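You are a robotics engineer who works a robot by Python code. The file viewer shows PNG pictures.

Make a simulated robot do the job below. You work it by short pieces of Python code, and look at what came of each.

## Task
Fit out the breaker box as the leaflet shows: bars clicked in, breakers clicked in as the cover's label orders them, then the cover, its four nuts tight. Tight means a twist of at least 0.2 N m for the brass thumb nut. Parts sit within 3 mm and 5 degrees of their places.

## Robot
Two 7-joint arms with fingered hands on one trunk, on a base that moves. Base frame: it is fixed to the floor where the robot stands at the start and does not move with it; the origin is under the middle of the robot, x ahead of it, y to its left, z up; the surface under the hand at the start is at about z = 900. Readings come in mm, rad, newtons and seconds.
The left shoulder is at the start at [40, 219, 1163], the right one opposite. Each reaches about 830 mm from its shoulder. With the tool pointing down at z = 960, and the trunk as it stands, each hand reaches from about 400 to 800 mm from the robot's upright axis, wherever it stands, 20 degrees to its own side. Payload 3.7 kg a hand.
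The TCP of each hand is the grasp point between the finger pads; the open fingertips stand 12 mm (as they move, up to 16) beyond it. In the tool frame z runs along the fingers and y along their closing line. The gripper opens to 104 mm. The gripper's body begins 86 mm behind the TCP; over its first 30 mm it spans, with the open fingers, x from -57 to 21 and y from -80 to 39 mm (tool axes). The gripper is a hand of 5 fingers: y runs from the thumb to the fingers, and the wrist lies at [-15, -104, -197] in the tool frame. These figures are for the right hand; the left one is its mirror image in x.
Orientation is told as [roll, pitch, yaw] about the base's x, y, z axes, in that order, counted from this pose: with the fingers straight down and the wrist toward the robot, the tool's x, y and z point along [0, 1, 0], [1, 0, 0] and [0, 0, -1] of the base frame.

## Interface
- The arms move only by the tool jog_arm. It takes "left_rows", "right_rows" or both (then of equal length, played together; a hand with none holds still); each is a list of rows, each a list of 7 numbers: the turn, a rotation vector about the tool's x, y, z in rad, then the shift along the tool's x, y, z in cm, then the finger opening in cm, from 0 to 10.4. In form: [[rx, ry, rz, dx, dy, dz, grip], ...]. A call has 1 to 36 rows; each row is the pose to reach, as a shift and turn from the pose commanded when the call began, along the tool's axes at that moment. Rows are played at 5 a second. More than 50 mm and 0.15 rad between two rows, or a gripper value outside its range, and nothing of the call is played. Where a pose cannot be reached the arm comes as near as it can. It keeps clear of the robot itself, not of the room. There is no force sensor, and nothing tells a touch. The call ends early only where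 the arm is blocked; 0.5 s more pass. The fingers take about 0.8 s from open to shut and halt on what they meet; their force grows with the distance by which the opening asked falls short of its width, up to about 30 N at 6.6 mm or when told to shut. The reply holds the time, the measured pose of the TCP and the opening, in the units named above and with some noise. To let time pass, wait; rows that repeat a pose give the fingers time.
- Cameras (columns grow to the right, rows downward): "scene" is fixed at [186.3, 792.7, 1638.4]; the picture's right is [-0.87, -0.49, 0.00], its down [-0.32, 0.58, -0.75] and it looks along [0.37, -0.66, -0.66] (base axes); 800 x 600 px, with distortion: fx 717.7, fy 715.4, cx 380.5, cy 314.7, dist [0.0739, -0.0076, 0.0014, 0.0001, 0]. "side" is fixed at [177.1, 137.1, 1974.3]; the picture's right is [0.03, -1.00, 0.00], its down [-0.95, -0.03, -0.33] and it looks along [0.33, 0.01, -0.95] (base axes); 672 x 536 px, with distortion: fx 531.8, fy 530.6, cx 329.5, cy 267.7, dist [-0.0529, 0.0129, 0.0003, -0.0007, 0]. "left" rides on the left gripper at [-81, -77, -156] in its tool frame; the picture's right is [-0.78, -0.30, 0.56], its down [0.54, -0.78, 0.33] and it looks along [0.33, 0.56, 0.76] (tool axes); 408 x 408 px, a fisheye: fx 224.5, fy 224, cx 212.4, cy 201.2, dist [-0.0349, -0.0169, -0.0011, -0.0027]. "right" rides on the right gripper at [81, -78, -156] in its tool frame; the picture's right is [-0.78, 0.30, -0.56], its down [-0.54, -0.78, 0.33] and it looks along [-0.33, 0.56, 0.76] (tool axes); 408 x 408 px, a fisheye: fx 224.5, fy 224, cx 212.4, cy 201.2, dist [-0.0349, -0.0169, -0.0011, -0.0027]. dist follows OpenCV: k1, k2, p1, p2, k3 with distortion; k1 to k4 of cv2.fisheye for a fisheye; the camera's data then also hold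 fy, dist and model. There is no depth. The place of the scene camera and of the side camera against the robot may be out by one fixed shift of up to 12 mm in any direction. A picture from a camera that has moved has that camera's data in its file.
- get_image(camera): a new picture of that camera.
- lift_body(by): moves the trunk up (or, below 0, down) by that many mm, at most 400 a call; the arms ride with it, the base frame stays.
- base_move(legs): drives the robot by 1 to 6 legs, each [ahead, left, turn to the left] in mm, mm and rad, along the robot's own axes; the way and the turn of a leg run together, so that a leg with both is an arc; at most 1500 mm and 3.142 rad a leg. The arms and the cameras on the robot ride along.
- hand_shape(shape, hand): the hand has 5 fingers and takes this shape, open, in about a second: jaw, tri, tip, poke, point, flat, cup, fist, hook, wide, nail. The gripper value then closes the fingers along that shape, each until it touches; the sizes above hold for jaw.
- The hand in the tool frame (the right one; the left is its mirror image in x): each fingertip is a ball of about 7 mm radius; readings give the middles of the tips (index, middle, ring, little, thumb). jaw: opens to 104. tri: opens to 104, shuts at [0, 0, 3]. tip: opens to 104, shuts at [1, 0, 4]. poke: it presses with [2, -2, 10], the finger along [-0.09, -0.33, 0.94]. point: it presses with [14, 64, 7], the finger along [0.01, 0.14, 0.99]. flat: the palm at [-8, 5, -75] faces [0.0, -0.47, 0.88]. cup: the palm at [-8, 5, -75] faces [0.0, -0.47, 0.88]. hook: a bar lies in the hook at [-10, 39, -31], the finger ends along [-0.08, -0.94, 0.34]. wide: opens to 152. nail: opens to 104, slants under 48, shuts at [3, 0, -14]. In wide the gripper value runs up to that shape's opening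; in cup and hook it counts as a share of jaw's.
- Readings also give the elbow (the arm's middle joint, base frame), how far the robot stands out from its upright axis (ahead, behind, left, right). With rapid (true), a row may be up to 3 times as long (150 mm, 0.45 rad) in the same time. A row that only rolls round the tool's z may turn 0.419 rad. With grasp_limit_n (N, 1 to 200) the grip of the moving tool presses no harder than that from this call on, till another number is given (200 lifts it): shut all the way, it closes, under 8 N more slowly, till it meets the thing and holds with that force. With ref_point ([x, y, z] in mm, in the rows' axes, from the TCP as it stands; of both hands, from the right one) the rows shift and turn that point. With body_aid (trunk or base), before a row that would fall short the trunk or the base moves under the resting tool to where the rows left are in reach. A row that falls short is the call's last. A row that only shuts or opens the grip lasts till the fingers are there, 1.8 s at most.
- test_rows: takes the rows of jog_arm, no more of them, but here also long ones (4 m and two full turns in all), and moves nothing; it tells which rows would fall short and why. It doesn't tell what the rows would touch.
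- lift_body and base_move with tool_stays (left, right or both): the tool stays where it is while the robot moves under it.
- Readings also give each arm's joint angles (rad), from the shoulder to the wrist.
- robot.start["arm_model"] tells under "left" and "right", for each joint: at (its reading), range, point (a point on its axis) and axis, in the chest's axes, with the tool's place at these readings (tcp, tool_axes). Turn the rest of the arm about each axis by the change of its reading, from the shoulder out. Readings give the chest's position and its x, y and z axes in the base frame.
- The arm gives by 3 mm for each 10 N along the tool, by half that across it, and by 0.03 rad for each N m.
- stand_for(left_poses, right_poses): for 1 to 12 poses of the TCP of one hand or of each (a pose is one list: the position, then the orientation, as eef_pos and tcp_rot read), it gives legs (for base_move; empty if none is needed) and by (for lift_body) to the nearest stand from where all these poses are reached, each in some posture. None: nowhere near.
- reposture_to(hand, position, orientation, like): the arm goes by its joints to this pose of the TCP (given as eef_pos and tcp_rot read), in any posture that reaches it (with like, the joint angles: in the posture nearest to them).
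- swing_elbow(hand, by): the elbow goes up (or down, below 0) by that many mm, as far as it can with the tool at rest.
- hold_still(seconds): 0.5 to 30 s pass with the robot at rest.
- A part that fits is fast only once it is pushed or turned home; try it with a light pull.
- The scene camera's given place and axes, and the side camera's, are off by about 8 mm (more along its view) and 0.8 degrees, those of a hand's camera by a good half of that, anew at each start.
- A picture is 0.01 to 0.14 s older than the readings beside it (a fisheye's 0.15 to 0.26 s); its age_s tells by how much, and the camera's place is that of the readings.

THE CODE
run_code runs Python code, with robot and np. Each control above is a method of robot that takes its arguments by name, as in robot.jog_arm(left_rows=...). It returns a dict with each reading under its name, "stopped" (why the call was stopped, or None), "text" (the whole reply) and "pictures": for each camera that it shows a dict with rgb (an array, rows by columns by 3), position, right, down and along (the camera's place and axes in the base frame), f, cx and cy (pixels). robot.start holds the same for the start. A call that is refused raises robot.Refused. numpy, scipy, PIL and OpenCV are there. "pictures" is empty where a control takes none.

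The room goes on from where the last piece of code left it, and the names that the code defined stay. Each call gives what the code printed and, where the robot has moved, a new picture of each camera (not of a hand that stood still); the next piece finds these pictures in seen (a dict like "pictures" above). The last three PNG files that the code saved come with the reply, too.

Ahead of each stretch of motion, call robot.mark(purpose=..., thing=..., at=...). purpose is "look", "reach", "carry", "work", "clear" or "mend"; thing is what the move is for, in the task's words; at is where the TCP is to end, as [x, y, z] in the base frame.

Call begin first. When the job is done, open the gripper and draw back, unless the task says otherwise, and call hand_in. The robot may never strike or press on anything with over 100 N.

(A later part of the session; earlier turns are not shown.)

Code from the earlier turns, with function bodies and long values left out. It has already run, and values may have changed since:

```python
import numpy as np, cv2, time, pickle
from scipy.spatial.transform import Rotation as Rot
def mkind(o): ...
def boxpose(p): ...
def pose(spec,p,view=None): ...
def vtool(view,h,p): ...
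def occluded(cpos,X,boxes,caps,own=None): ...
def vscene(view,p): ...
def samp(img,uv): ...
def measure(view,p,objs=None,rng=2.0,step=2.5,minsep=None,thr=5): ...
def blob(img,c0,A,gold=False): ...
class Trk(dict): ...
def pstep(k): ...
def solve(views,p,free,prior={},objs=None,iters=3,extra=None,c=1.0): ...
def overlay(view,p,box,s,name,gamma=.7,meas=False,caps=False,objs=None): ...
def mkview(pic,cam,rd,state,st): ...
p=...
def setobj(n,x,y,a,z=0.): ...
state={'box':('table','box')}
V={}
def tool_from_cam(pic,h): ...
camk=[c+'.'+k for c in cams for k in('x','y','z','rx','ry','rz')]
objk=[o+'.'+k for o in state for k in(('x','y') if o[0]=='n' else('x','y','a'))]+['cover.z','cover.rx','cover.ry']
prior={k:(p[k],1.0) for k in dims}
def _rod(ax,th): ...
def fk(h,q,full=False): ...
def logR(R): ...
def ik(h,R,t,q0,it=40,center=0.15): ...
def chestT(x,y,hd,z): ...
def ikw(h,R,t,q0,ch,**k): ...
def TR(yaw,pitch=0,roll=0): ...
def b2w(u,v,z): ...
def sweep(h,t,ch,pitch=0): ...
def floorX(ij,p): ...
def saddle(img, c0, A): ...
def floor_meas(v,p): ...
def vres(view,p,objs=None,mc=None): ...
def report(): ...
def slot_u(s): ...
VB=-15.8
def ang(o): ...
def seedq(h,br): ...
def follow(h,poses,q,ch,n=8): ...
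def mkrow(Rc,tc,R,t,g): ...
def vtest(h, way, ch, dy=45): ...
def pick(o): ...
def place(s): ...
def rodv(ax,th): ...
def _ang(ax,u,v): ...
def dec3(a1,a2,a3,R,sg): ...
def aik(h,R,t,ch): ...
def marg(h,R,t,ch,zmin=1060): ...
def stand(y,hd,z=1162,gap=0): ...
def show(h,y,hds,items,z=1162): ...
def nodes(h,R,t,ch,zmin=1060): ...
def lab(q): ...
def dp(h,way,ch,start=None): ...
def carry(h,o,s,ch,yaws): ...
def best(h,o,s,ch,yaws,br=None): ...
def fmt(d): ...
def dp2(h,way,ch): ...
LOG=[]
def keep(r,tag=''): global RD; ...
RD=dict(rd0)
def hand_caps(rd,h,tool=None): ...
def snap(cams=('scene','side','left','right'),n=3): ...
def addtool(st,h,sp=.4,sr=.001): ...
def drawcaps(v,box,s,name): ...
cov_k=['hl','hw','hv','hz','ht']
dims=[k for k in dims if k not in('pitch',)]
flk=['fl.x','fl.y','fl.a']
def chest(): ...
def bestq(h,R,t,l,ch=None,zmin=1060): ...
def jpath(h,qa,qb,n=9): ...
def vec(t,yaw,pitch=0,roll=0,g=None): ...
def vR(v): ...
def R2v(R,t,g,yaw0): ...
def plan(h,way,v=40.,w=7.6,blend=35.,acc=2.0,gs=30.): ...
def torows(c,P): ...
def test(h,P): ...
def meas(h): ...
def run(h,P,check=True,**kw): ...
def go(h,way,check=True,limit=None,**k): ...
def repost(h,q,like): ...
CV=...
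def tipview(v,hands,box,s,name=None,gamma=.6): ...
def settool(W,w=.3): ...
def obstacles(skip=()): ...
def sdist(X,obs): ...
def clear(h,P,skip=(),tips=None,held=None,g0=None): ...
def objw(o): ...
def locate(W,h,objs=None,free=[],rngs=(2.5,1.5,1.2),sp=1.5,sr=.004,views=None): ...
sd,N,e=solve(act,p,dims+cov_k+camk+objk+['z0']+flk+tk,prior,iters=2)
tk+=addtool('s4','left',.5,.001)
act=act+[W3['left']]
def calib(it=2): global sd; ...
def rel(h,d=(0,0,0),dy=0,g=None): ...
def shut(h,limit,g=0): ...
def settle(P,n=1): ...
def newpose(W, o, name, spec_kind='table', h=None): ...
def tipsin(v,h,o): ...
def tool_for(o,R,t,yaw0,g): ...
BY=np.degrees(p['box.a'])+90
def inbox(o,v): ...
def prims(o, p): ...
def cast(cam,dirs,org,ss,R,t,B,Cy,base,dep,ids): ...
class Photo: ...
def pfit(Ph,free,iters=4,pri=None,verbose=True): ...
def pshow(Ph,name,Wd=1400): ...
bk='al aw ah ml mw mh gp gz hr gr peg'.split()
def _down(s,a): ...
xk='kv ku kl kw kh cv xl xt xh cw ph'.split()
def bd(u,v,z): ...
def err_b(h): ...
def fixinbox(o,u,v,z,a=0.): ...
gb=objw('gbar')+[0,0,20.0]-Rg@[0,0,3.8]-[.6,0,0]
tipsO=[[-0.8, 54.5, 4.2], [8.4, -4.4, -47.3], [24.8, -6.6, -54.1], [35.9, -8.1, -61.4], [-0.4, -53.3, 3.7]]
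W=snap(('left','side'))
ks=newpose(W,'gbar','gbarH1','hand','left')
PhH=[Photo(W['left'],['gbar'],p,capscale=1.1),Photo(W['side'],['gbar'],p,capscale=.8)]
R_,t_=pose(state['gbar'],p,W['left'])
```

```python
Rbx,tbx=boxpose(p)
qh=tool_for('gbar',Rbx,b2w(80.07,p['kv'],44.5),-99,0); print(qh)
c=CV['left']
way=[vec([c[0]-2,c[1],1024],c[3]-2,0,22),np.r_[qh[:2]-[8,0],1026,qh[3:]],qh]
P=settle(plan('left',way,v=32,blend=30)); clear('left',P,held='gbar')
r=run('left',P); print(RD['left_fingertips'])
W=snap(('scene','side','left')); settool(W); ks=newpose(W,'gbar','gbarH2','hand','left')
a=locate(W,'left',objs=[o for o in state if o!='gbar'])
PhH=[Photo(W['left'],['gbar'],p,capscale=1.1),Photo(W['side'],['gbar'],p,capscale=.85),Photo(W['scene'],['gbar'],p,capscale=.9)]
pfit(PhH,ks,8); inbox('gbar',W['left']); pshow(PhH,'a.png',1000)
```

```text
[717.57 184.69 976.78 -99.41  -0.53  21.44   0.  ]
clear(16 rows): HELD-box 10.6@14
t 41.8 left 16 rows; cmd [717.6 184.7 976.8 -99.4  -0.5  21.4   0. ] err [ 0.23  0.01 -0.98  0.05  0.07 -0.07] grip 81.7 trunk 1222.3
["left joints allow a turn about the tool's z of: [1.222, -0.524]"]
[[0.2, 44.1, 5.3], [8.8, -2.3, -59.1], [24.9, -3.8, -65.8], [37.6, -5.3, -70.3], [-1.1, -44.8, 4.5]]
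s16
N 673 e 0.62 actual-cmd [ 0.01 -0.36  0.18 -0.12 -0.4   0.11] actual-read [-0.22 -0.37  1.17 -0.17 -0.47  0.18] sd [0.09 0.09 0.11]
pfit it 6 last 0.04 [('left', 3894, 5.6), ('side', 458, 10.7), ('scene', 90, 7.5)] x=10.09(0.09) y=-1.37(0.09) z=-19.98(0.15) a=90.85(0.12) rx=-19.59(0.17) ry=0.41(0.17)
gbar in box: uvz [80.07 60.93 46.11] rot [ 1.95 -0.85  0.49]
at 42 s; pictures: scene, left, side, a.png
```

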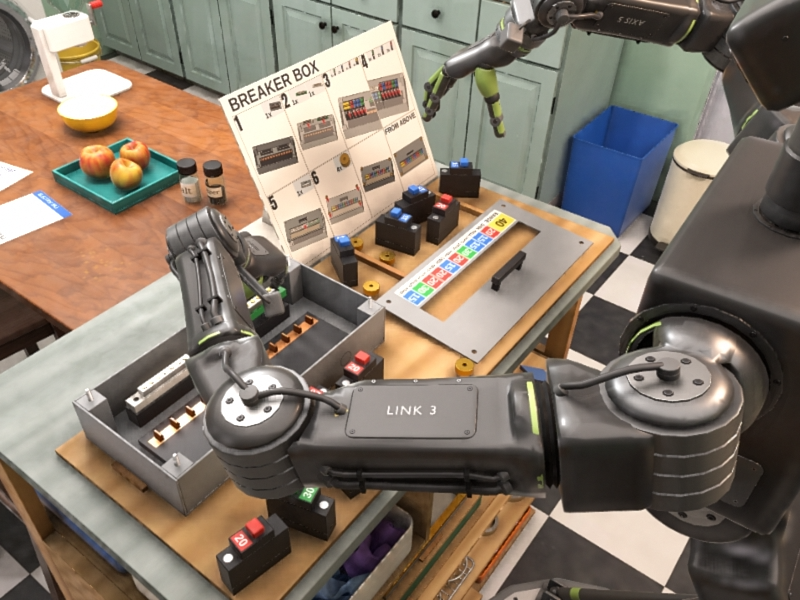

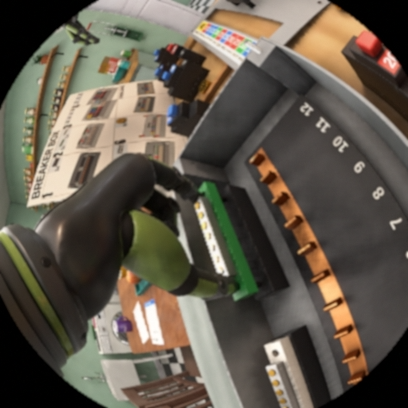

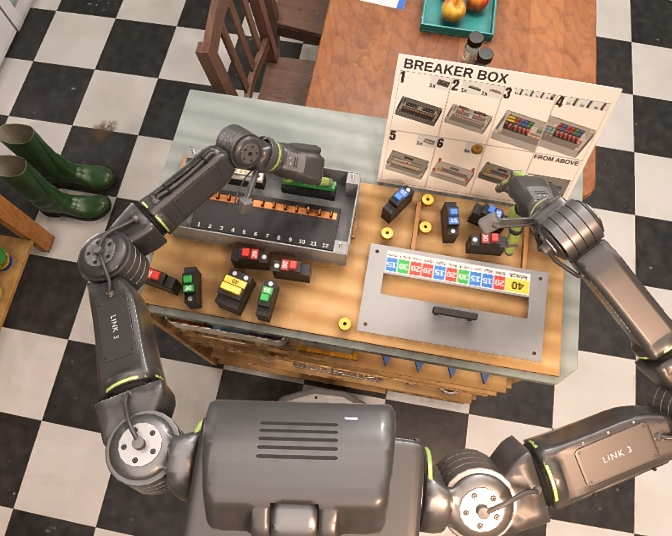

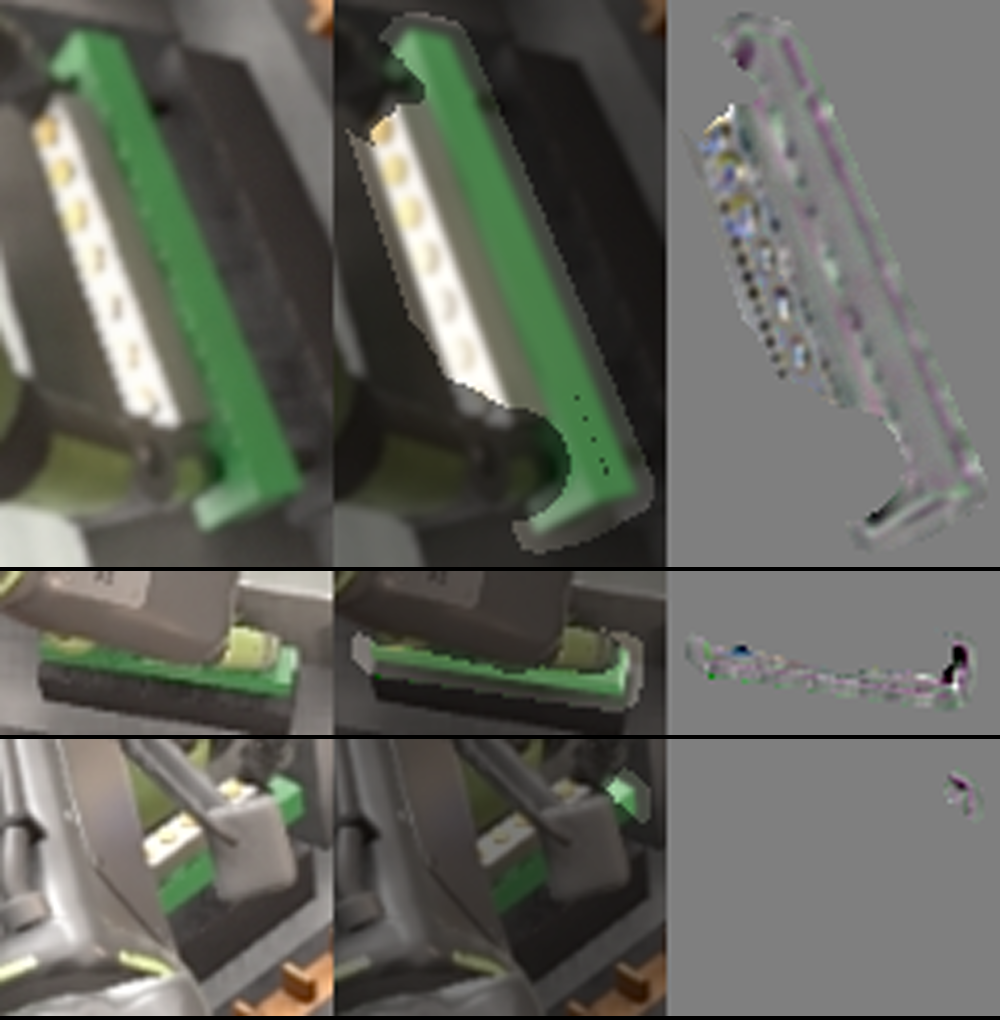

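```python
e0=err_b('left'); print(e0)
r=run('left',plan('left',[rel('left',bd(.1,.45,-4),dy=-.35),rel('left',bd(.1,.45,-10.5),dy=-.35)],v=5,blend=2),check=False); e1=err_b('left'); print(e1)
if e1[2]<1.8:
    robot.mark(purpose='work',thing='green bar: press home',at=[718,185,961])
    r=run('left',settle(plan('left',[rel('left',bd(0,0,-11.3))],v=4)),check=False); print(err_b('left'),RD['left_fingertips'])
W=snap(('side','left')); settool(W); ks=newpose(W,'gbar','gbarH3','hand','left')
a=locate(W,'left',objs=[o for o in state if o!='gbar'])
PhH=[Photo(W['left'],['gbar'],p,capscale=1.1),Photo(W['side'],['gbar'],p,capscale=.85)]
pfit(PhH,ks,8); inbox('gbar',W['left']); pshow(PhH,'a.png',1000); print(a)
```

```text
[-0.05  0.22 -0.98]
t 43.2 left 5 rows; cmd [718.  184.5 966.3 -99.8  -0.5  21.4   0. ] err [-0.7  -0.82 -0.08 -0.17  0.13 -0.13] grip 81.7 trunk 1222.3
["left joints allow a turn about the tool's z of: [1.222, -0.524]"]
[ 0.92 -0.56 -0.08]
t 44.5 left 6 rows; cmd [718.  184.5 955.  -99.8  -0.5  21.4   0. ] err [-1.8   0.28  6.32  0.18  0.13  0.27] grip 80.9 trunk 1223.3
["left joints allow a turn about the tool's z of: [1.222, -0.524]"]
[ 0.01 -1.82  6.32] [[-0.4, 42.7, 5.2], [8.8, -2.3, -59.1], [24.9, -3.8, -65.8], [37.6, -5.3, -70.3], [0.9, -46.0, 3.9]]
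s17
N 693 e 0.62 actual-cmd [-1.25  0.27  7.43  0.07  0.01  0.06] actual-read [ 0.55 -0.02  1.11 -0.1  -0.11 -0.21] sd [0.06 0.07 0.09]
pfit it 7 last 0.11 [('left', 4006, 5.6), ('side', 410, 7.2)] x=8.80(0.09) y=-1.71(0.10) z=-20.39(0.14) a=90.35(0.12) rx=-18.50(0.16) ry=0.64(0.17)
gbar in box: uvz [79.26 61.37 31.65] rot [ 3.   -0.02 -0.08]
[716.75 184.78 962.41 -99.68  -0.51  21.5   80.9 ]
at 45 s; pictures: scene, left, side, a.png
```

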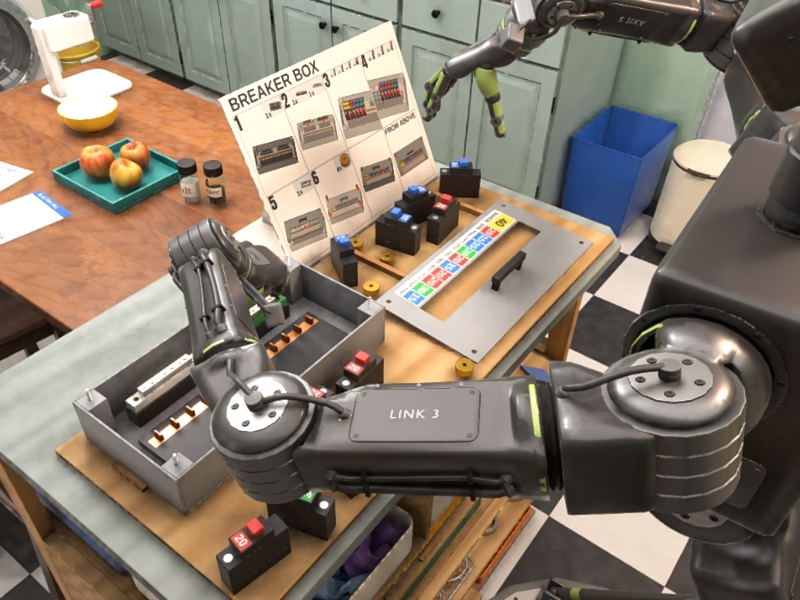

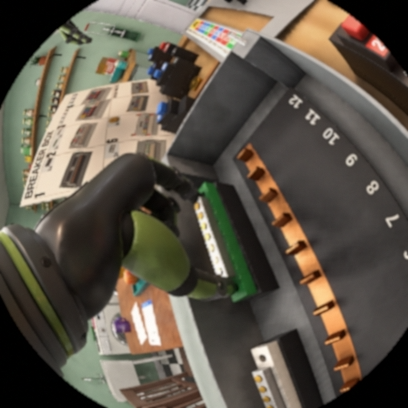

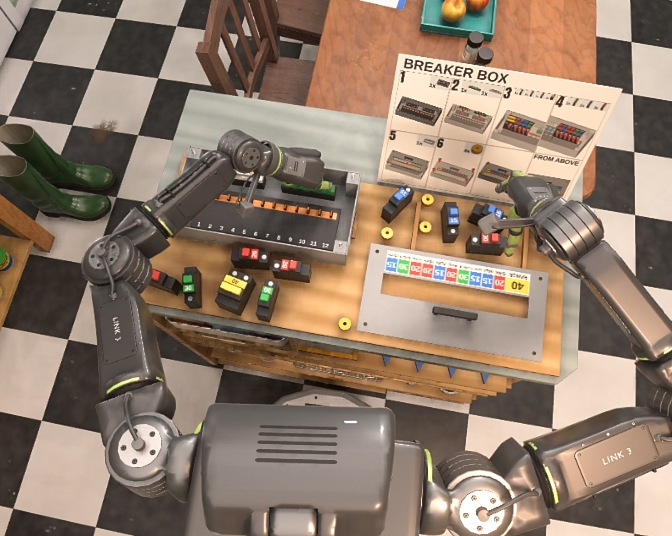

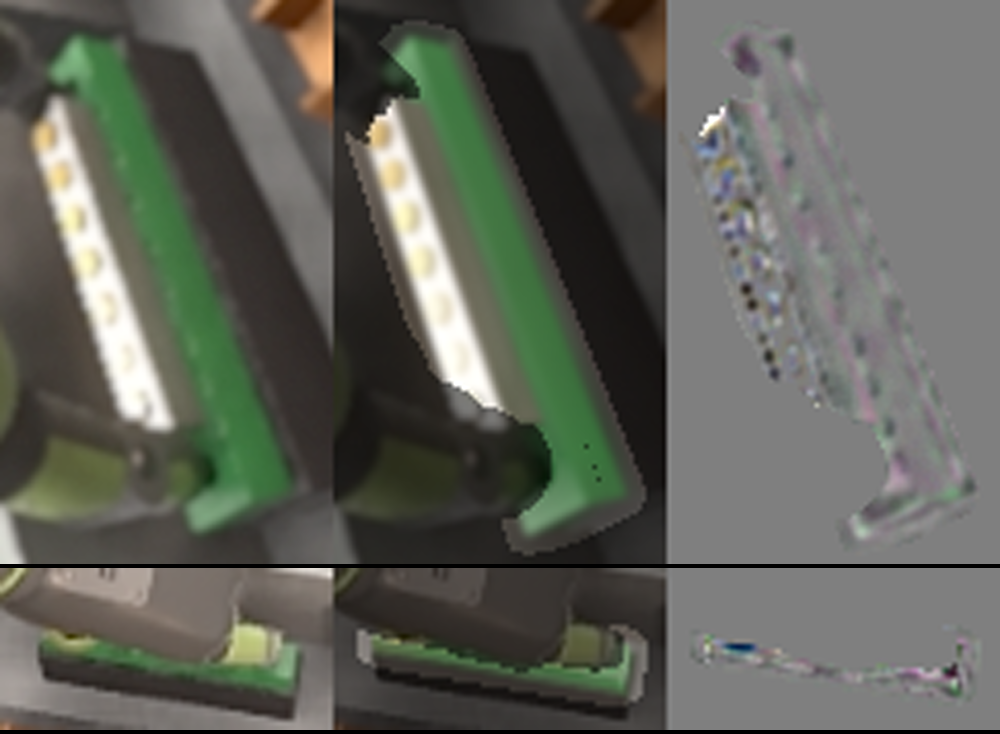

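```python
z_seat=a[2]
q=CV['left'].copy(); q[2]=z_seat+2.4
r=run('left',settle(plan('left',[q],v=6),2),check=False); print(err_b('left'),RD['left_fingertips'])
W=snap(('side','left')); settool(W); ks=newpose(W,'gbar','gbarH4','hand','left')
a=locate(W,'left',objs=[o for o in state if o!='gbar']); print('rise of hand',a[2]-z_seat)
PhH=[Photo(W['left'],['gbar'],p,capscale=1.1),Photo(W['side'],['gbar'],p,capscale=.85)]
pfit(PhH,ks,8); inbox('gbar',W['left'])
overlay(W['left'],p,(150,60,408,400),3.5,'a.png',caps=True,meas=True)
```

```text
t 45.8 left 6 rows; cmd [718.  184.5 964.8 -99.8  -0.5  21.4   0. ] err [-0.4   0.28 -0.81 -0.11  0.07 -0.19] grip 80.1 trunk 1224.4
["left joints allow a turn about the tool's z of: [1.222, -0.524]"]
[-0.22 -0.44 -0.81] [[-0.4, 42.7, 5.2], [8.8, -2.3, -59.1], [24.9, -3.8, -65.8], [37.6, -5.3, -70.3], [-1.3, -46.4, 4.4]]
s18
N 729 e 0.61 actual-cmd [-0.15  0.11 -1.59 -0.19 -0.01 -0.33] actual-read [ 0.26 -0.17 -0.78 -0.08 -0.08 -0.14] sd [0.06 0.07 0.09]
rise of hand 0.8073972464568442
pfit it 6 last 0.04 [('left', 3875, 7.2), ('side', 443, 7.4)] x=9.64(0.10) y=-1.41(0.10) z=-21.44(0.15) a=90.39(0.11) rx=-18.24(0.17) ry=0.38(0.16)
gbar in box: uvz [79.54 61.94 31.19] rot [ 2.88 -0.3  -0.36]
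at 46 s; pictures: scene, side, a.png
```

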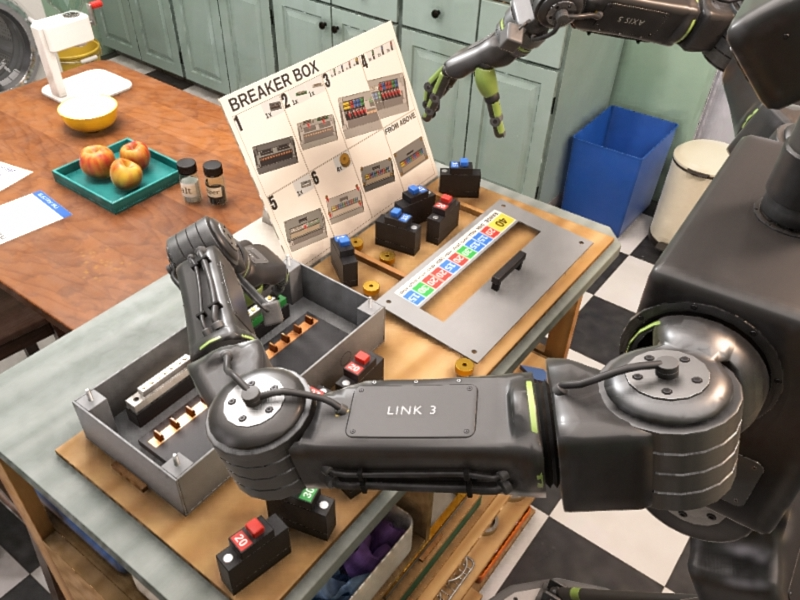

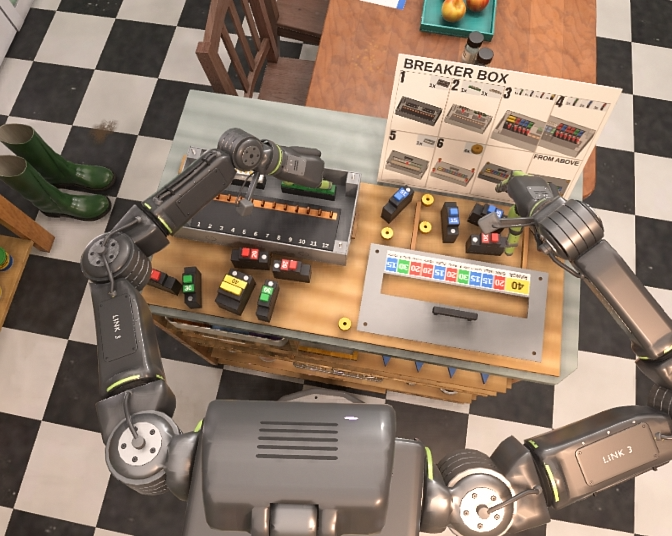

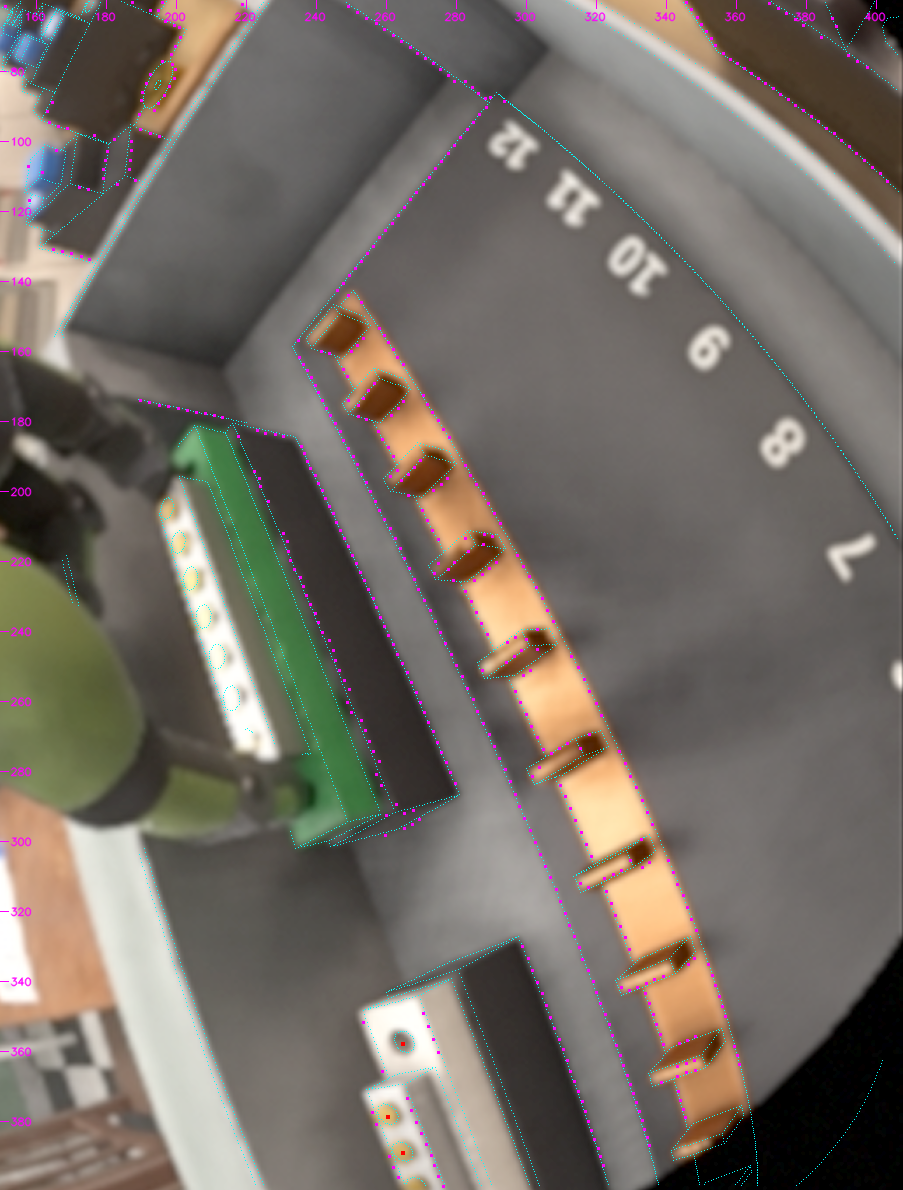

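```python
fixinbox('gbar',80.07,61.85,30.2); fixinbox('wbar',-80.07,61.85,30.2)
NC=(p['n0']+p['n1'])/2; print(p['n0'],p['n1'],p['nh'],p['bh'])
def nose(o,z=0):
    R,t=pose(state[o],p); return t+R@[0,NC,59.8+z]
ay=ang('Y')-360; tY=nose('Y')+[0,0,6]; c=CV['left']
tS=b2w(slot_u(1.5),VB,p['dh']+59.8+6)
way=[vec(c[:3]+[-6,0,62],c[3],0,18,88),vec(tY+[15,0,70],ay,0,0,88),vec(tY,ay,0,0,54),vec(tY+[0,0,100],ay,0,0),vec(tS+[0,0,85],BY,0,0),vec(tS,BY,0,0)]
P=plan('left',way); print(len(P),test('left',P))
```

```text
-20.306124900229403 20.749957783205254 63.25363519098339 49.149558410495324
47 every row is in reach
at 46 s; pictures: scene, side
```

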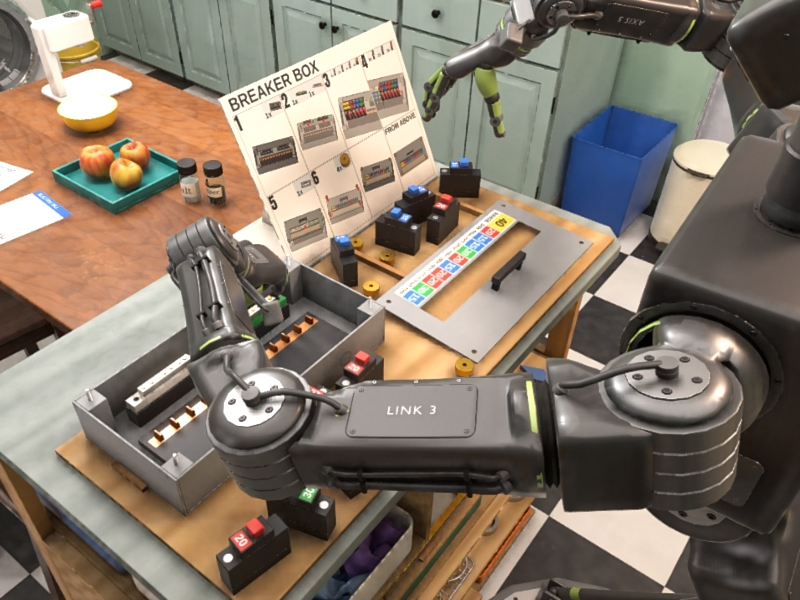

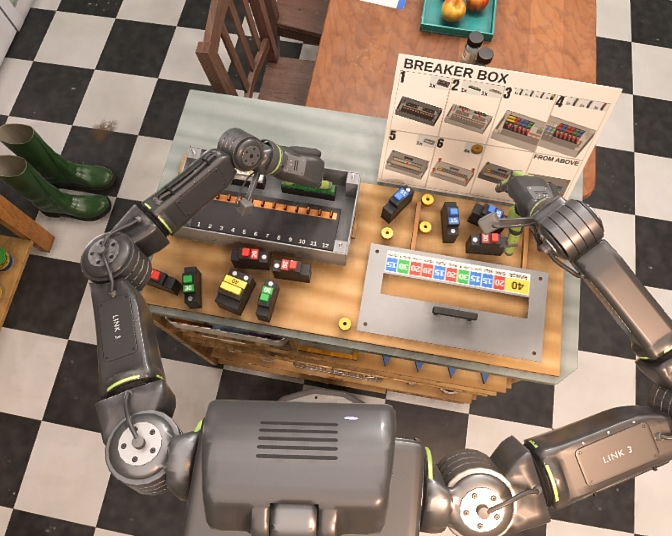

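```python
robot.mark(purpose='clear',thing='green bar',at=[712,185,1025])
r=run('left',[rel('left',(0,0,-.3),g=89)],check=False)
robot.mark(purpose='reach',thing='yellow 40 A breaker',at=[float(x) for x in tY.round()])
c=CV['left']
P=plan('left',[vec(c[:3]+[-6,0,66],c[3],0,18,90),vec(tY+[8,0,60],ay,0,0,104)],blend=35); clear('left',P,tips=tipsO,g0=93.6)
r=run('left',P); print(RD['left_joint angles'],RD['left_elbow'])
r=keep(robot.hand_shape(shape='tri',hand='left'),'shape'); print(RD['left_fingertips'],RD['left_grip_width']); CV['left'][6]=104
W=snap(('scene','side','left')); settool(W); a=locate(W,'left')
```

```text
t 46.9 left 1 rows; cmd [718.  184.5 964.5 -99.8  -0.5  21.4  89. ] err [ 1.    0.38 -0.21 -0.05 -0.16 -0.13] grip 94.0 trunk 1224.5
["left joints allow a turn about the tool's z of: [1.222, -0.524]"]
clear(17 rows): thumb3-gbar 8.1@0, idx3-gbar 11.4@0
t 51.0 left 17 rows; cmd [ 482.8  327.8 1034.3 -201.6    0.     0.   104. ] err [0.53 0.17 0.65 0.24 0.   0.06] grip 100.1 trunk 1223.0
["left joints allow a turn about the tool's z of: [0.873, -3.142]"]
[1.791, 0.67, -1.838, 1.735, 2.171, -1.885, -2.347] [430.6, 530.8, 1276.0]
[[-9.7, 57.8, 2.7], [9.3, 56.1, 4.7], [25.5, -7.2, -54.8], [35.4, -8.7, -61.3], [0.9, -58.9, 1.7]] 101.3
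s19
N 552 e 0.45 actual-cmd [ 0.56 -1.01  1.16  0.21 -0.07  0.12] actual-read [ 0.23 -0.98  0.41 -0.03 -0.07  0.06] sd [0.15 0.1  0.15]
at 52 s; pictures: scene, left, side
```

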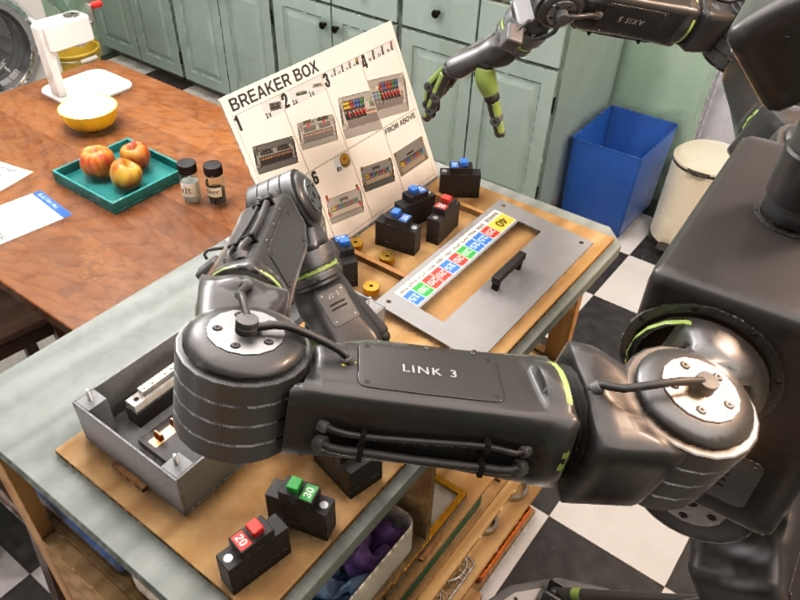

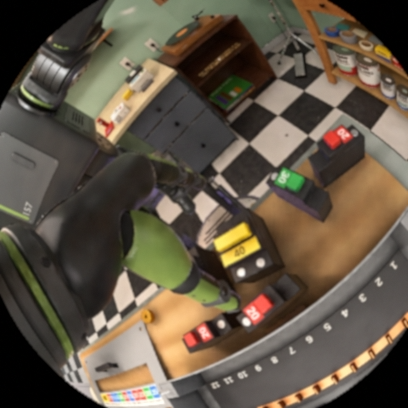

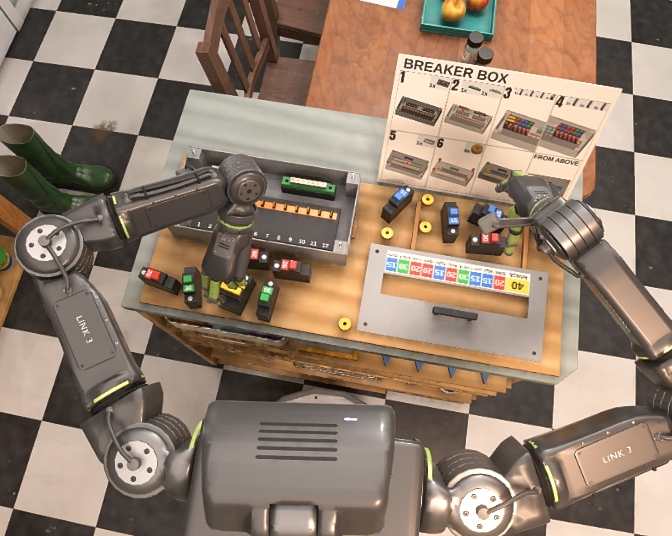

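```python
p['d0']=-72.; prior['d0']=(-72,3.)
new=[V['s8left'],V['s11left'],V['s16left'],V['s19left']]
for v in new:
    tk+=addtool(v['st'],'left',.55,.0012); floor_meas(v,p); measure(v,p,rng=1.5)
    for o in('wbar','gbar'):
        if v['state'][o][0]!='table': v['M'].pop(o,None)
act=act+new
edims=[k for k in dims if k not in bk+xk]+['d0']
def calib(it=2,extra=[]):
    global sd
    sd,N,e=solve(act,p,edims+cov_k+camk+objk+['z0']+flk+tk+extra,prior,iters=it); print(N,e); report()
    for i in range(0,len(tk),6): print(tk[i][:-2],np.array([p[k]*(1000 if '.r' in k[-3:] else 1) for k in tk[i:i+6]]))
for k in objk: prior.pop(k,None)
t0=time.time(); calib(2); print(time.time()-t0)
print({k:round(float(p[k]),2) for k in edims})
kf=['gbarF.'+k for k in('x','y','z','a','rx','ry')]
Ph=[Photo(W['side'],['gbar'],p)]; pfit(Ph,kf[:2]+kf[3:4],5); fixinbox('gbar',80.07,61.85,30.2)
for o in 'Y R1 R2 R3 G1 G2'.split(): print(o,objw(o),round(ang(o),2))
```

```text
12898 0.46990641221496776
scene [ 3.78 -6.38 -5.48 -2.04 12.31 -3.92] [0.68 0.37 0.28 0.2  0.75 0.68]
side [ 9.58 -2.63 -7.83 -5.52  0.83  6.37] [0.45 0.31 0.2  0.15 0.34 0.95]
left [ 6.67  4.45  1.04 -8.4  -1.3  -0.25] [0.31 0.28 0.28 0.78 0.52 0.81]
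right [-0.01 -1.75  3.73  7.27  5.02 -5.44] [0.43 0.42 0.41 0.83 0.73 0.96]
box [668.74 275.3   -9.06 907.92   0.25   0.29   0.29]
s0.left [ 0.22 -0.68 -0.7  -0.7  -0.72  0.31]
s0.right [ 0.42  0.11  0.11  0.84 -0.32 -0.01]
s1.left [ 0.31  0.51 -0.4   0.78  0.53  0.88]
s1.right [-0.05  0.15 -0.07  0.55  0.24  0.91]
s2.left [ 2.19 -0.66 -1.55  2.15  1.49  0.07]
s2.right [-0.28 -0.24 -0.07 -1.57 -0.2  -0.67]
s4.left [-0.22  0.32  0.08  2.51  1.17 -1.09]
s8.left [-0.02  0.3  -0.19 -0.4   0.23 -0.66]
s11.left [-0.51  0.24  0.02 -1.86 -1.15  0.8 ]
s16.left [-0.07 -0.39  1.18 -1.92  0.95 -0.46]
s19.left [ 0.09 -0.24 -0.11 -0.14 -0.84 -0.33]
16.001049280166626
{'bw': 23.95, 'bl': 75.35, 'bh': 49.28, 'nw': 23.7, 'n0': -20.3, 'n1': 20.73, 'nh': 63.31, 'tw': 15.95, 't0': -1.74, 't1': 11.85, 'th': 72.98, 'lw': 20.51, 'l0': -20.8, 'l1': -4.76, 'sy': -29.95, 'sz': 1.43, 'sr': 5.01, 'L': 379.1, 'W': 189.82, 'H': 69.0, 'wt': 2.7, 'pu': 160.94, 'pv': 66.12, 'fz': 4.81, 'su': 173.84, 'sv': 79.14, 'dl': 316.49, 'd1': 30.0, 'dh': 12.54, 'cl': 303.77, 'CL': 379.48, 'CW': 189.64, 'wl': 306.37, 'w0': -41.64, 'w1': 10.81, 'ur': 12.87, 'uh': 15.05, 'd0': -72.57}
pfit it 2 last 0.03 [('side', 1018, 10.5)] x=79.91(0.08) y=62.00(0.04) a=-0.22(0.07)
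Y [475.07 328.35 907.92] 158.59
R1 [495.89 487.65 907.92] -109.25
R2 [546.32 301.24 907.92] 86.5
R3 [522.41 214.64 907.92] -97.37
G1 [482.85 417.67 907.92] 6.49
G2 [458.05 261.48 907.92] 167.19
at 52 s; pictures: none, as the robot has not moved
```

```python
NC=(p['n0']+p['n1'])/2; ay=ang('Y')-360; tY=nose('Y')+[0,0,7]
off=(meas('left')-CV['left'])[:3]*0+np.array([.4,-.3,.7])
P=settle(plan('left',[vec(tY+[0,0,28]-off,ay-.2,0,0,58),vec(tY+[0,0,7]-off,ay-.2,0,0,54)],v=25)); clear('left',P)
r=run('left',P); print(RD['left_fingertips'])
W=snap(('left',)); settool(W); a=locate(W,'left'); print(tipsin(W['left'],'left','Y')[[0,1,4]])
tipview(W['left'],['left'],(150,160,300,320),6,'b.png',gamma=.5)
overlay(W['left'],p,(150,160,300,320),6,'a.png',caps=True,gamma=.5)
```

```text
clear(6 rows): mid3-Y 6.2@4, thumb3-Y 8.2@4, idx3-Y 8.6@4
t 53.6 left 6 rows; cmd [ 474.5  328.7  981.  -201.6    0.     0.    54. ] err [ 0.33  0.77 -0.12  0.26  0.    0.06] grip 48.3 trunk 1226.7
["left joints allow a turn about the tool's z of: [1.047, -3.142]"]
[[-9.4, 33.1, 4.1], [9.6, 31.6, 4.0], [25.0, -6.7, -56.2], [35.4, -8.7, -61.3], [-0.8, -29.2, 2.5]]
s20
N 709 e 0.46 actual-cmd [-0.49  1.05  0.26  0.26  0.09  0.12] actual-read [-0.82  0.28  0.37 -0.01  0.09  0.06] sd [0.05 0.05 0.08]
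[[ 10.29  34.64  69.19]
 [ -8.71  33.12  69.33]
 [  1.76 -27.66  70.9 ]]
at 54 s; pictures: scene, left, side, b.png, a.png
```

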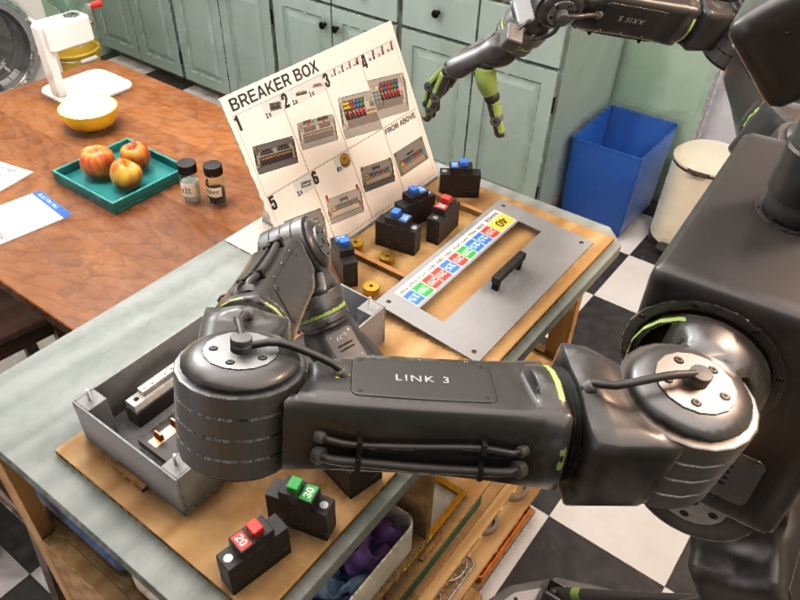

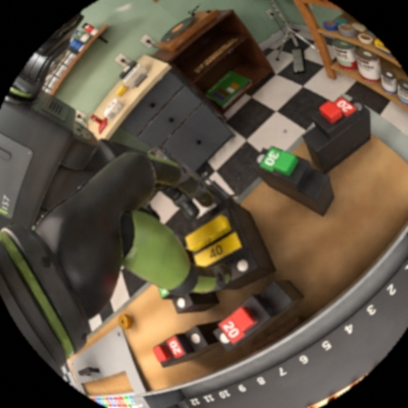

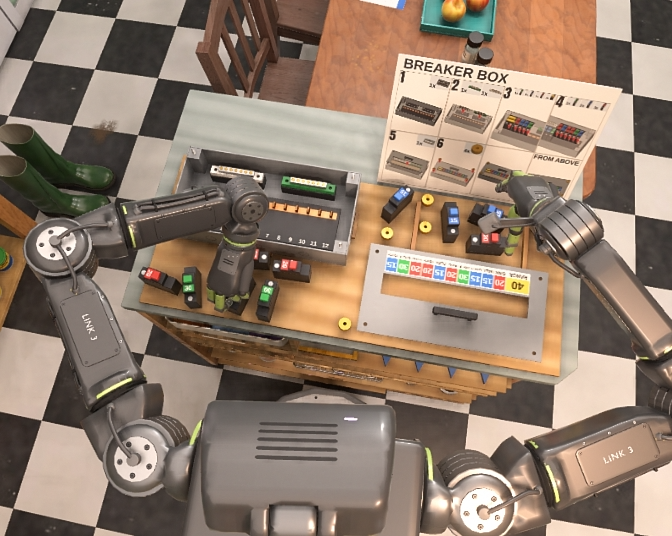

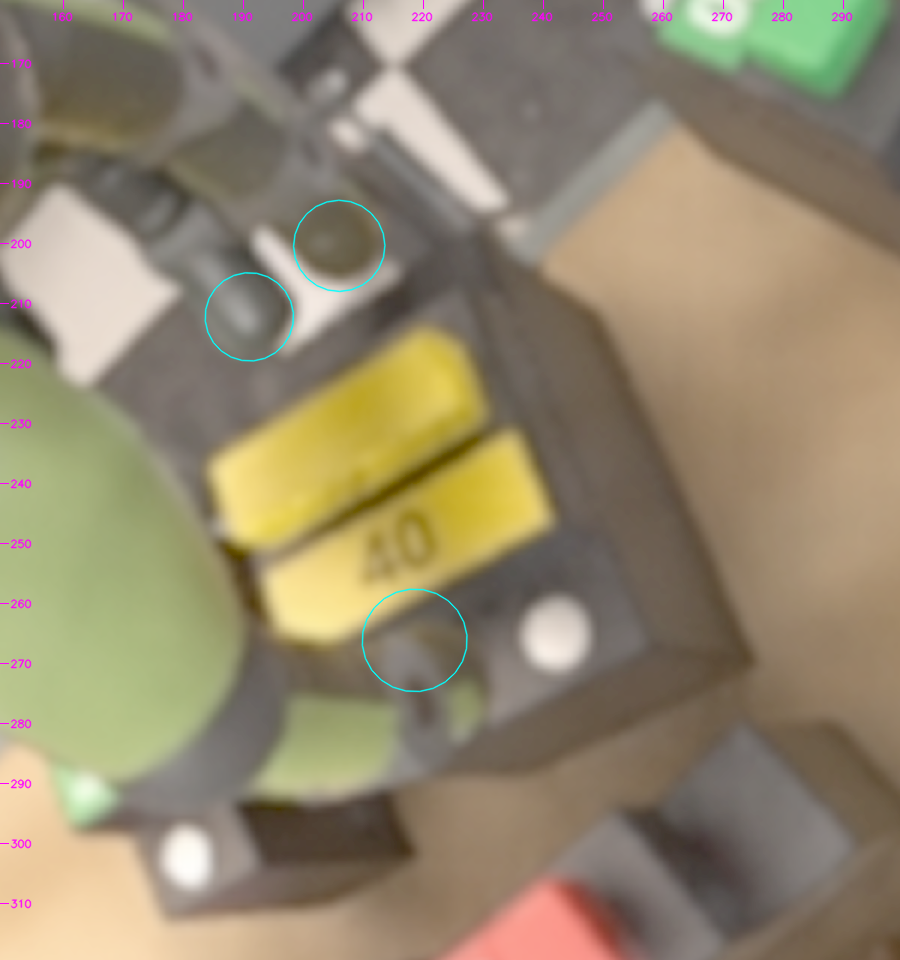

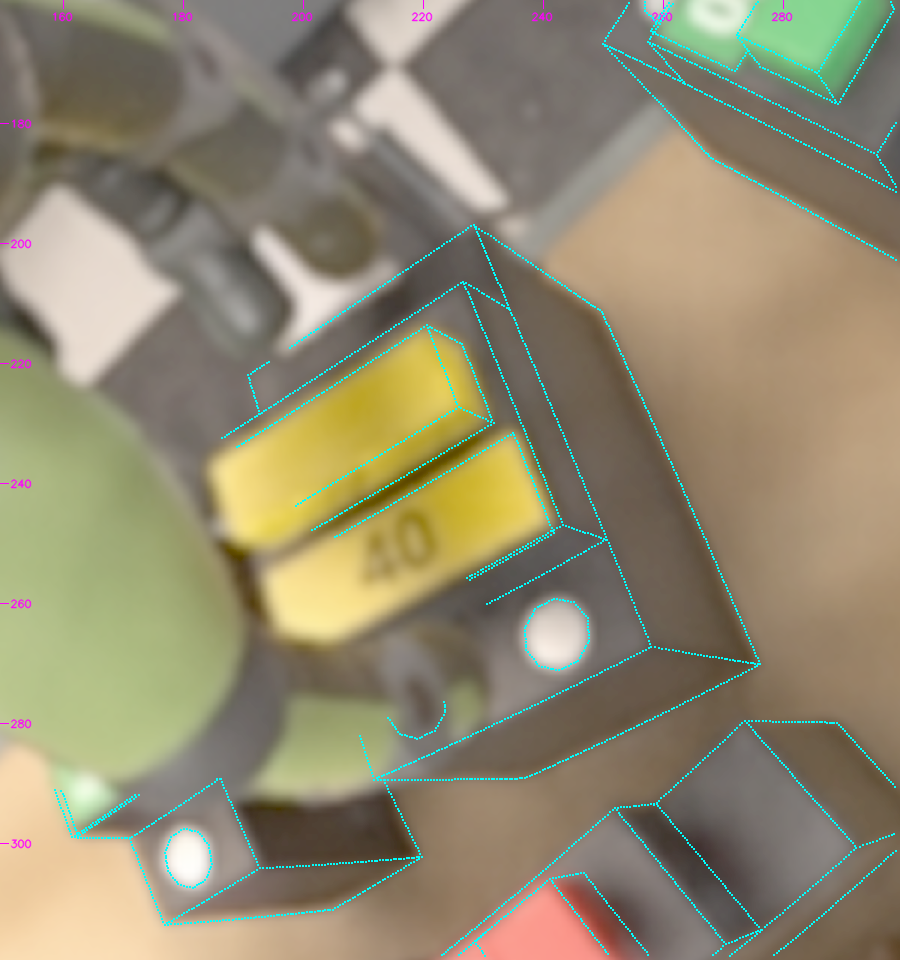

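```python
r=keep(robot.hold_still(seconds=0.5),'hold'); print(RD['left_grip_width'],RD['left_fingertips'])
W=snap(('left',)); settool(W); a=locate(W,'left'); print(tipsin(W['left'],'left','Y')[[0,1,4]])
tipview(W['left'],['left'],(150,160,300,320),6,'b.png',gamma=.5)
print([(t,l.get('left_grip_width'),l.get('cmd',{}).get('left',[0]*7)[6]) for t,l,_ in LOG])
```

```text
52.9 [[-9.0, 34.4, 3.4], [9.0, 34.0, 3.7], [25.5, -7.4, -54.5], [37.0, -8.1, -60.8], [-0.3, -34.9, 3.1]]
s21
N 685 e 0.47 actual-cmd [-0.42  1.05  0.51  0.26  0.1   0.13] actual-read [-0.85  0.28  0.43 -0.    0.1   0.07] sd [0.05 0.06 0.08]
[[  9.91  35.88  70.13]
 [ -8.09  35.46  69.87]
 [  1.29 -33.43  70.58]]
[('base', 103.6, 0), ('lift', 103.6, 0), ('shape', 103.3, 0), ('jog', 104.1, np.float64(104.0)), ('repost', 104.1, 0), ('jog', 93.6, np.float64(93.0)), ('hold', 93.6, 0), ('jog', 93.6, np.float64(93.0)), ('jog', 76.6, np.float64(0.0)), ('jog', 82.9, np.float64(83.0)), ('jog', 77.3, np.float64(0.0)), ('jog', 77.1, np.float64(0.0)), ('jog', 76.1, np.float64(0.0)), ('jog', 76.1, np.float64(0.0)), ('jog', 75.6, np.float64(0.0)), ('jog', 75.0, np.float64(0.0)), ('jog', 88.6, np.float64(88.0)), ('jog', 93.4, np.float64(92.0)), ('jog', 93.5, np.float64(92.0)), ('jog', 87.7, np.float64(0.0)), ('jog', 89.0, np.float64(0.0)), ('jog', 84.1, np.float64(81.5)), ('jog', 81.9, np.float64(0.0)), ('jog', 81.5, np.float64(0.0)), ('jog', 81.7, np.float64(0.0)), ('jog', 81.7, np.float64(0.0)), ('jog', 80.9, np.float64(0.0)), ('jog', 80.1, np.float64(0.0)), ('jog', 94.0, np.float64(89.0)), ('jog', 100.1, np.float64(104.0)), ('shape', 101.3, 0), ('jog', 48.3, np.float64(54.0)), ('hold', 52.9, 0)]
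at 54 s; pictures: scene, left, side, b.png
```

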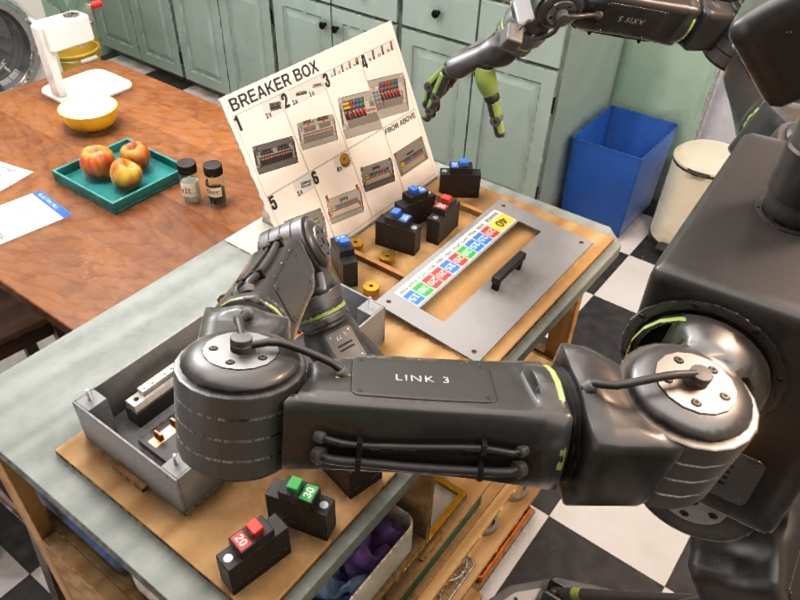

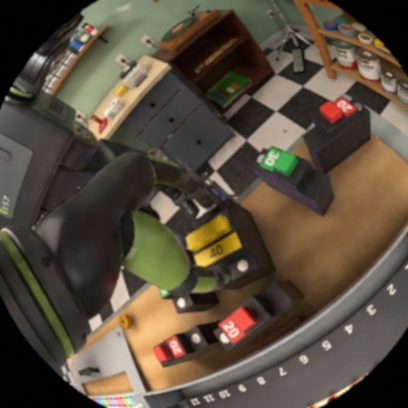

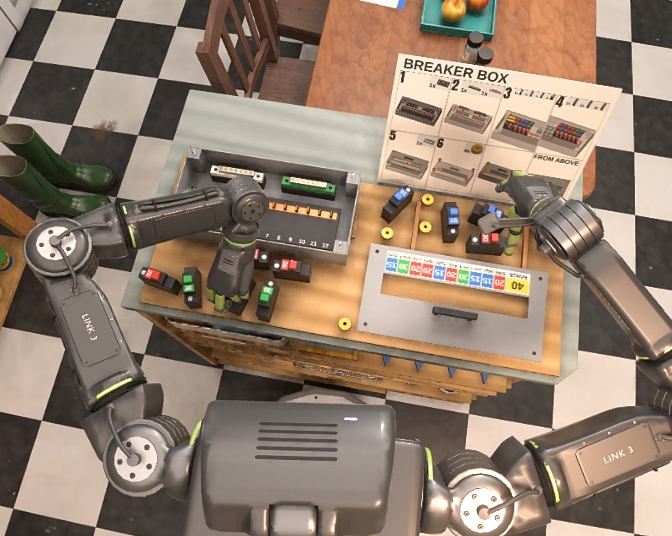

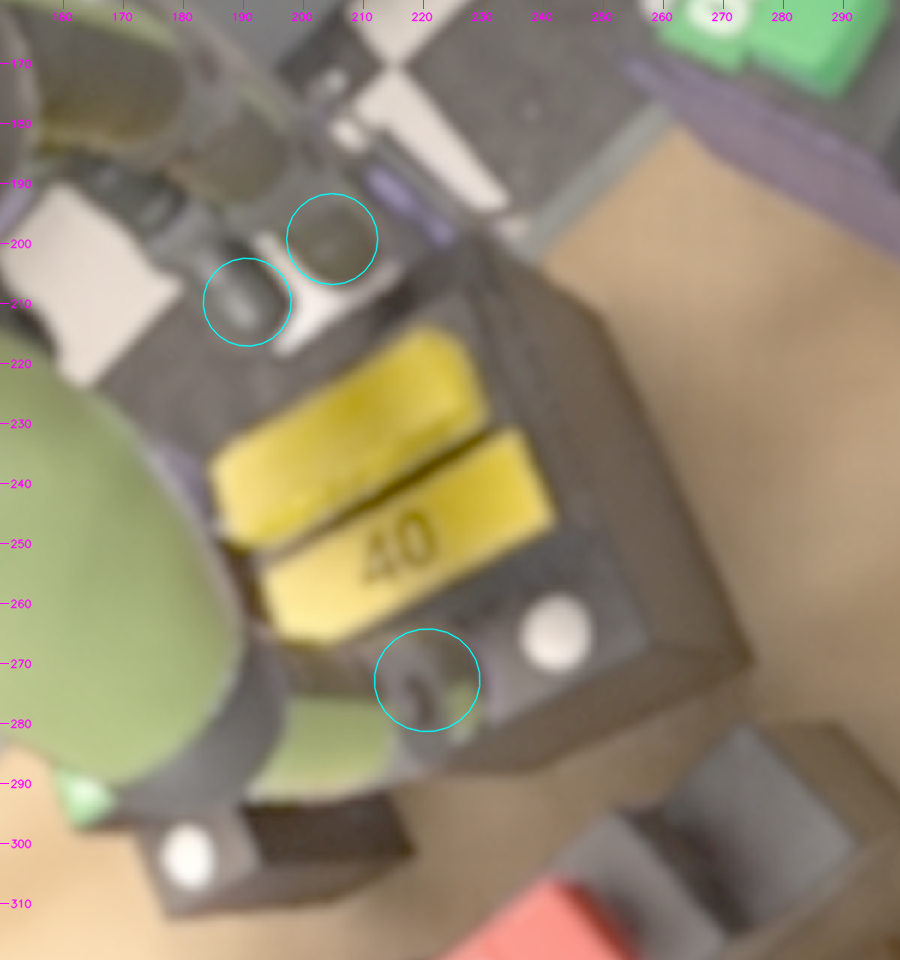

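```python
def nom(v,h,o,tip=(0,0,3.5)):
    Rt,tt=vtool(v,h,p); Rb,tb=pose(v['state'][o],p,v); x=Rb.T@(tt+Rt@np.array(tip,float)-tb); f=Rb.T@Rt[:,1]; return x,np.degrees(np.arctan2(-f[0],f[1])),Rb
x,dy,Rb=nom(W['left'],'left','Y'); print(x,dy)
q=rel('left',Rb@(np.array([0,NC,59.6])-x),dy=-dy)
r=run('left',plan('left',[q],v=7),check=False); r=shut('left',200)
r=run('left',[CV['left']],check=False)
def held_fit(o,h,name,cams=None,free=None,n=3):
    W=snap(cams or ('scene','side',h),n); settool(W); ks=newpose(W,o,name,'hand',h)
    a=locate(W,h,objs=[k for k in state if k!=o])
    Ph=[Photo(W[c],[o],p,capscale=1.05 if c==h else .9) for c in W]
    pfit(Ph,ks if free is None else [ks[i] for i in free],7); return W,a,ks,Ph
W,a,ks,Ph=held_fit('Y','left','YH0'); print(tipsin(W['left'],'left','Y')[[0,1,4]])
R_,t_=pose(state['Y'],p,W['left']); print(t_,np.degrees(Rot.from_matrix(R_).as_euler('xyz'))); pshow(Ph,'a.png',1200)
```

```text
[ 0.95  1.47 70.11] 0.05866171584825294
t 55.3 left 4 rows; cmd [ 475.3  327.4  970.5 -201.7    0.     0.    54. ] err [ 0.41  0.01  0.69 -0.08 -0.29  0.  ] grip 53.2 trunk 1227.8
["left joints allow a turn about the tool's z of: [1.047, -3.142]"]
t 56.3 left 1 rows; cmd [ 475.3  327.4  970.5 -201.7    0.     0.     0. ] err [ 0.51  0.01  0.59 -0.08 -0.23  0.  ] grip 35.9 trunk 1227.8
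["left joints allow a turn about the tool's z of: [1.047, -3.142]"]
[[-8.7, 26.1, 3.8], [8.8, 27.1, 3.2], [24.9, -6.6, -57.2], [35.8, -8.6, -63.3], [0.0, -24.6, 3.3]]
t 57.0 left 1 rows; cmd [ 475.3  327.4  970.5 -201.7    0.     0.     0. ] err [ 0.21 -0.09  0.39 -0.08 -0.29  0.  ] grip 31.7 trunk 1227.8
["left joints allow a turn about the tool's z of: [1.047, -3.142]"]
s22
N 520 e 0.50 actual-cmd [-0.17  1.32  0.42 -0.15 -0.02  0.02] actual-read [-0.38  1.41  0.02 -0.07  0.27  0.02] sd [0.04 0.06 0.08]
pfit it 3 last 0.03 [('scene', 350, 4.9), ('side', 473, 16.4), ('left', 4499, 11.1)] x=-0.11(0.08) y=-0.36(0.09) z=-63.19(0.09) a=-0.03(0.10) rx=-0.53(0.12) ry=-0.54(0.10)
[[  9.95  24.32  59.13]
 [ -8.84  24.7   60.71]
 [  0.68 -24.79  59.66]]
[475.39 328.46 907.73] [-0.51 -0.52 68.15]
at 57 s; pictures: scene, left, side, a.png
```

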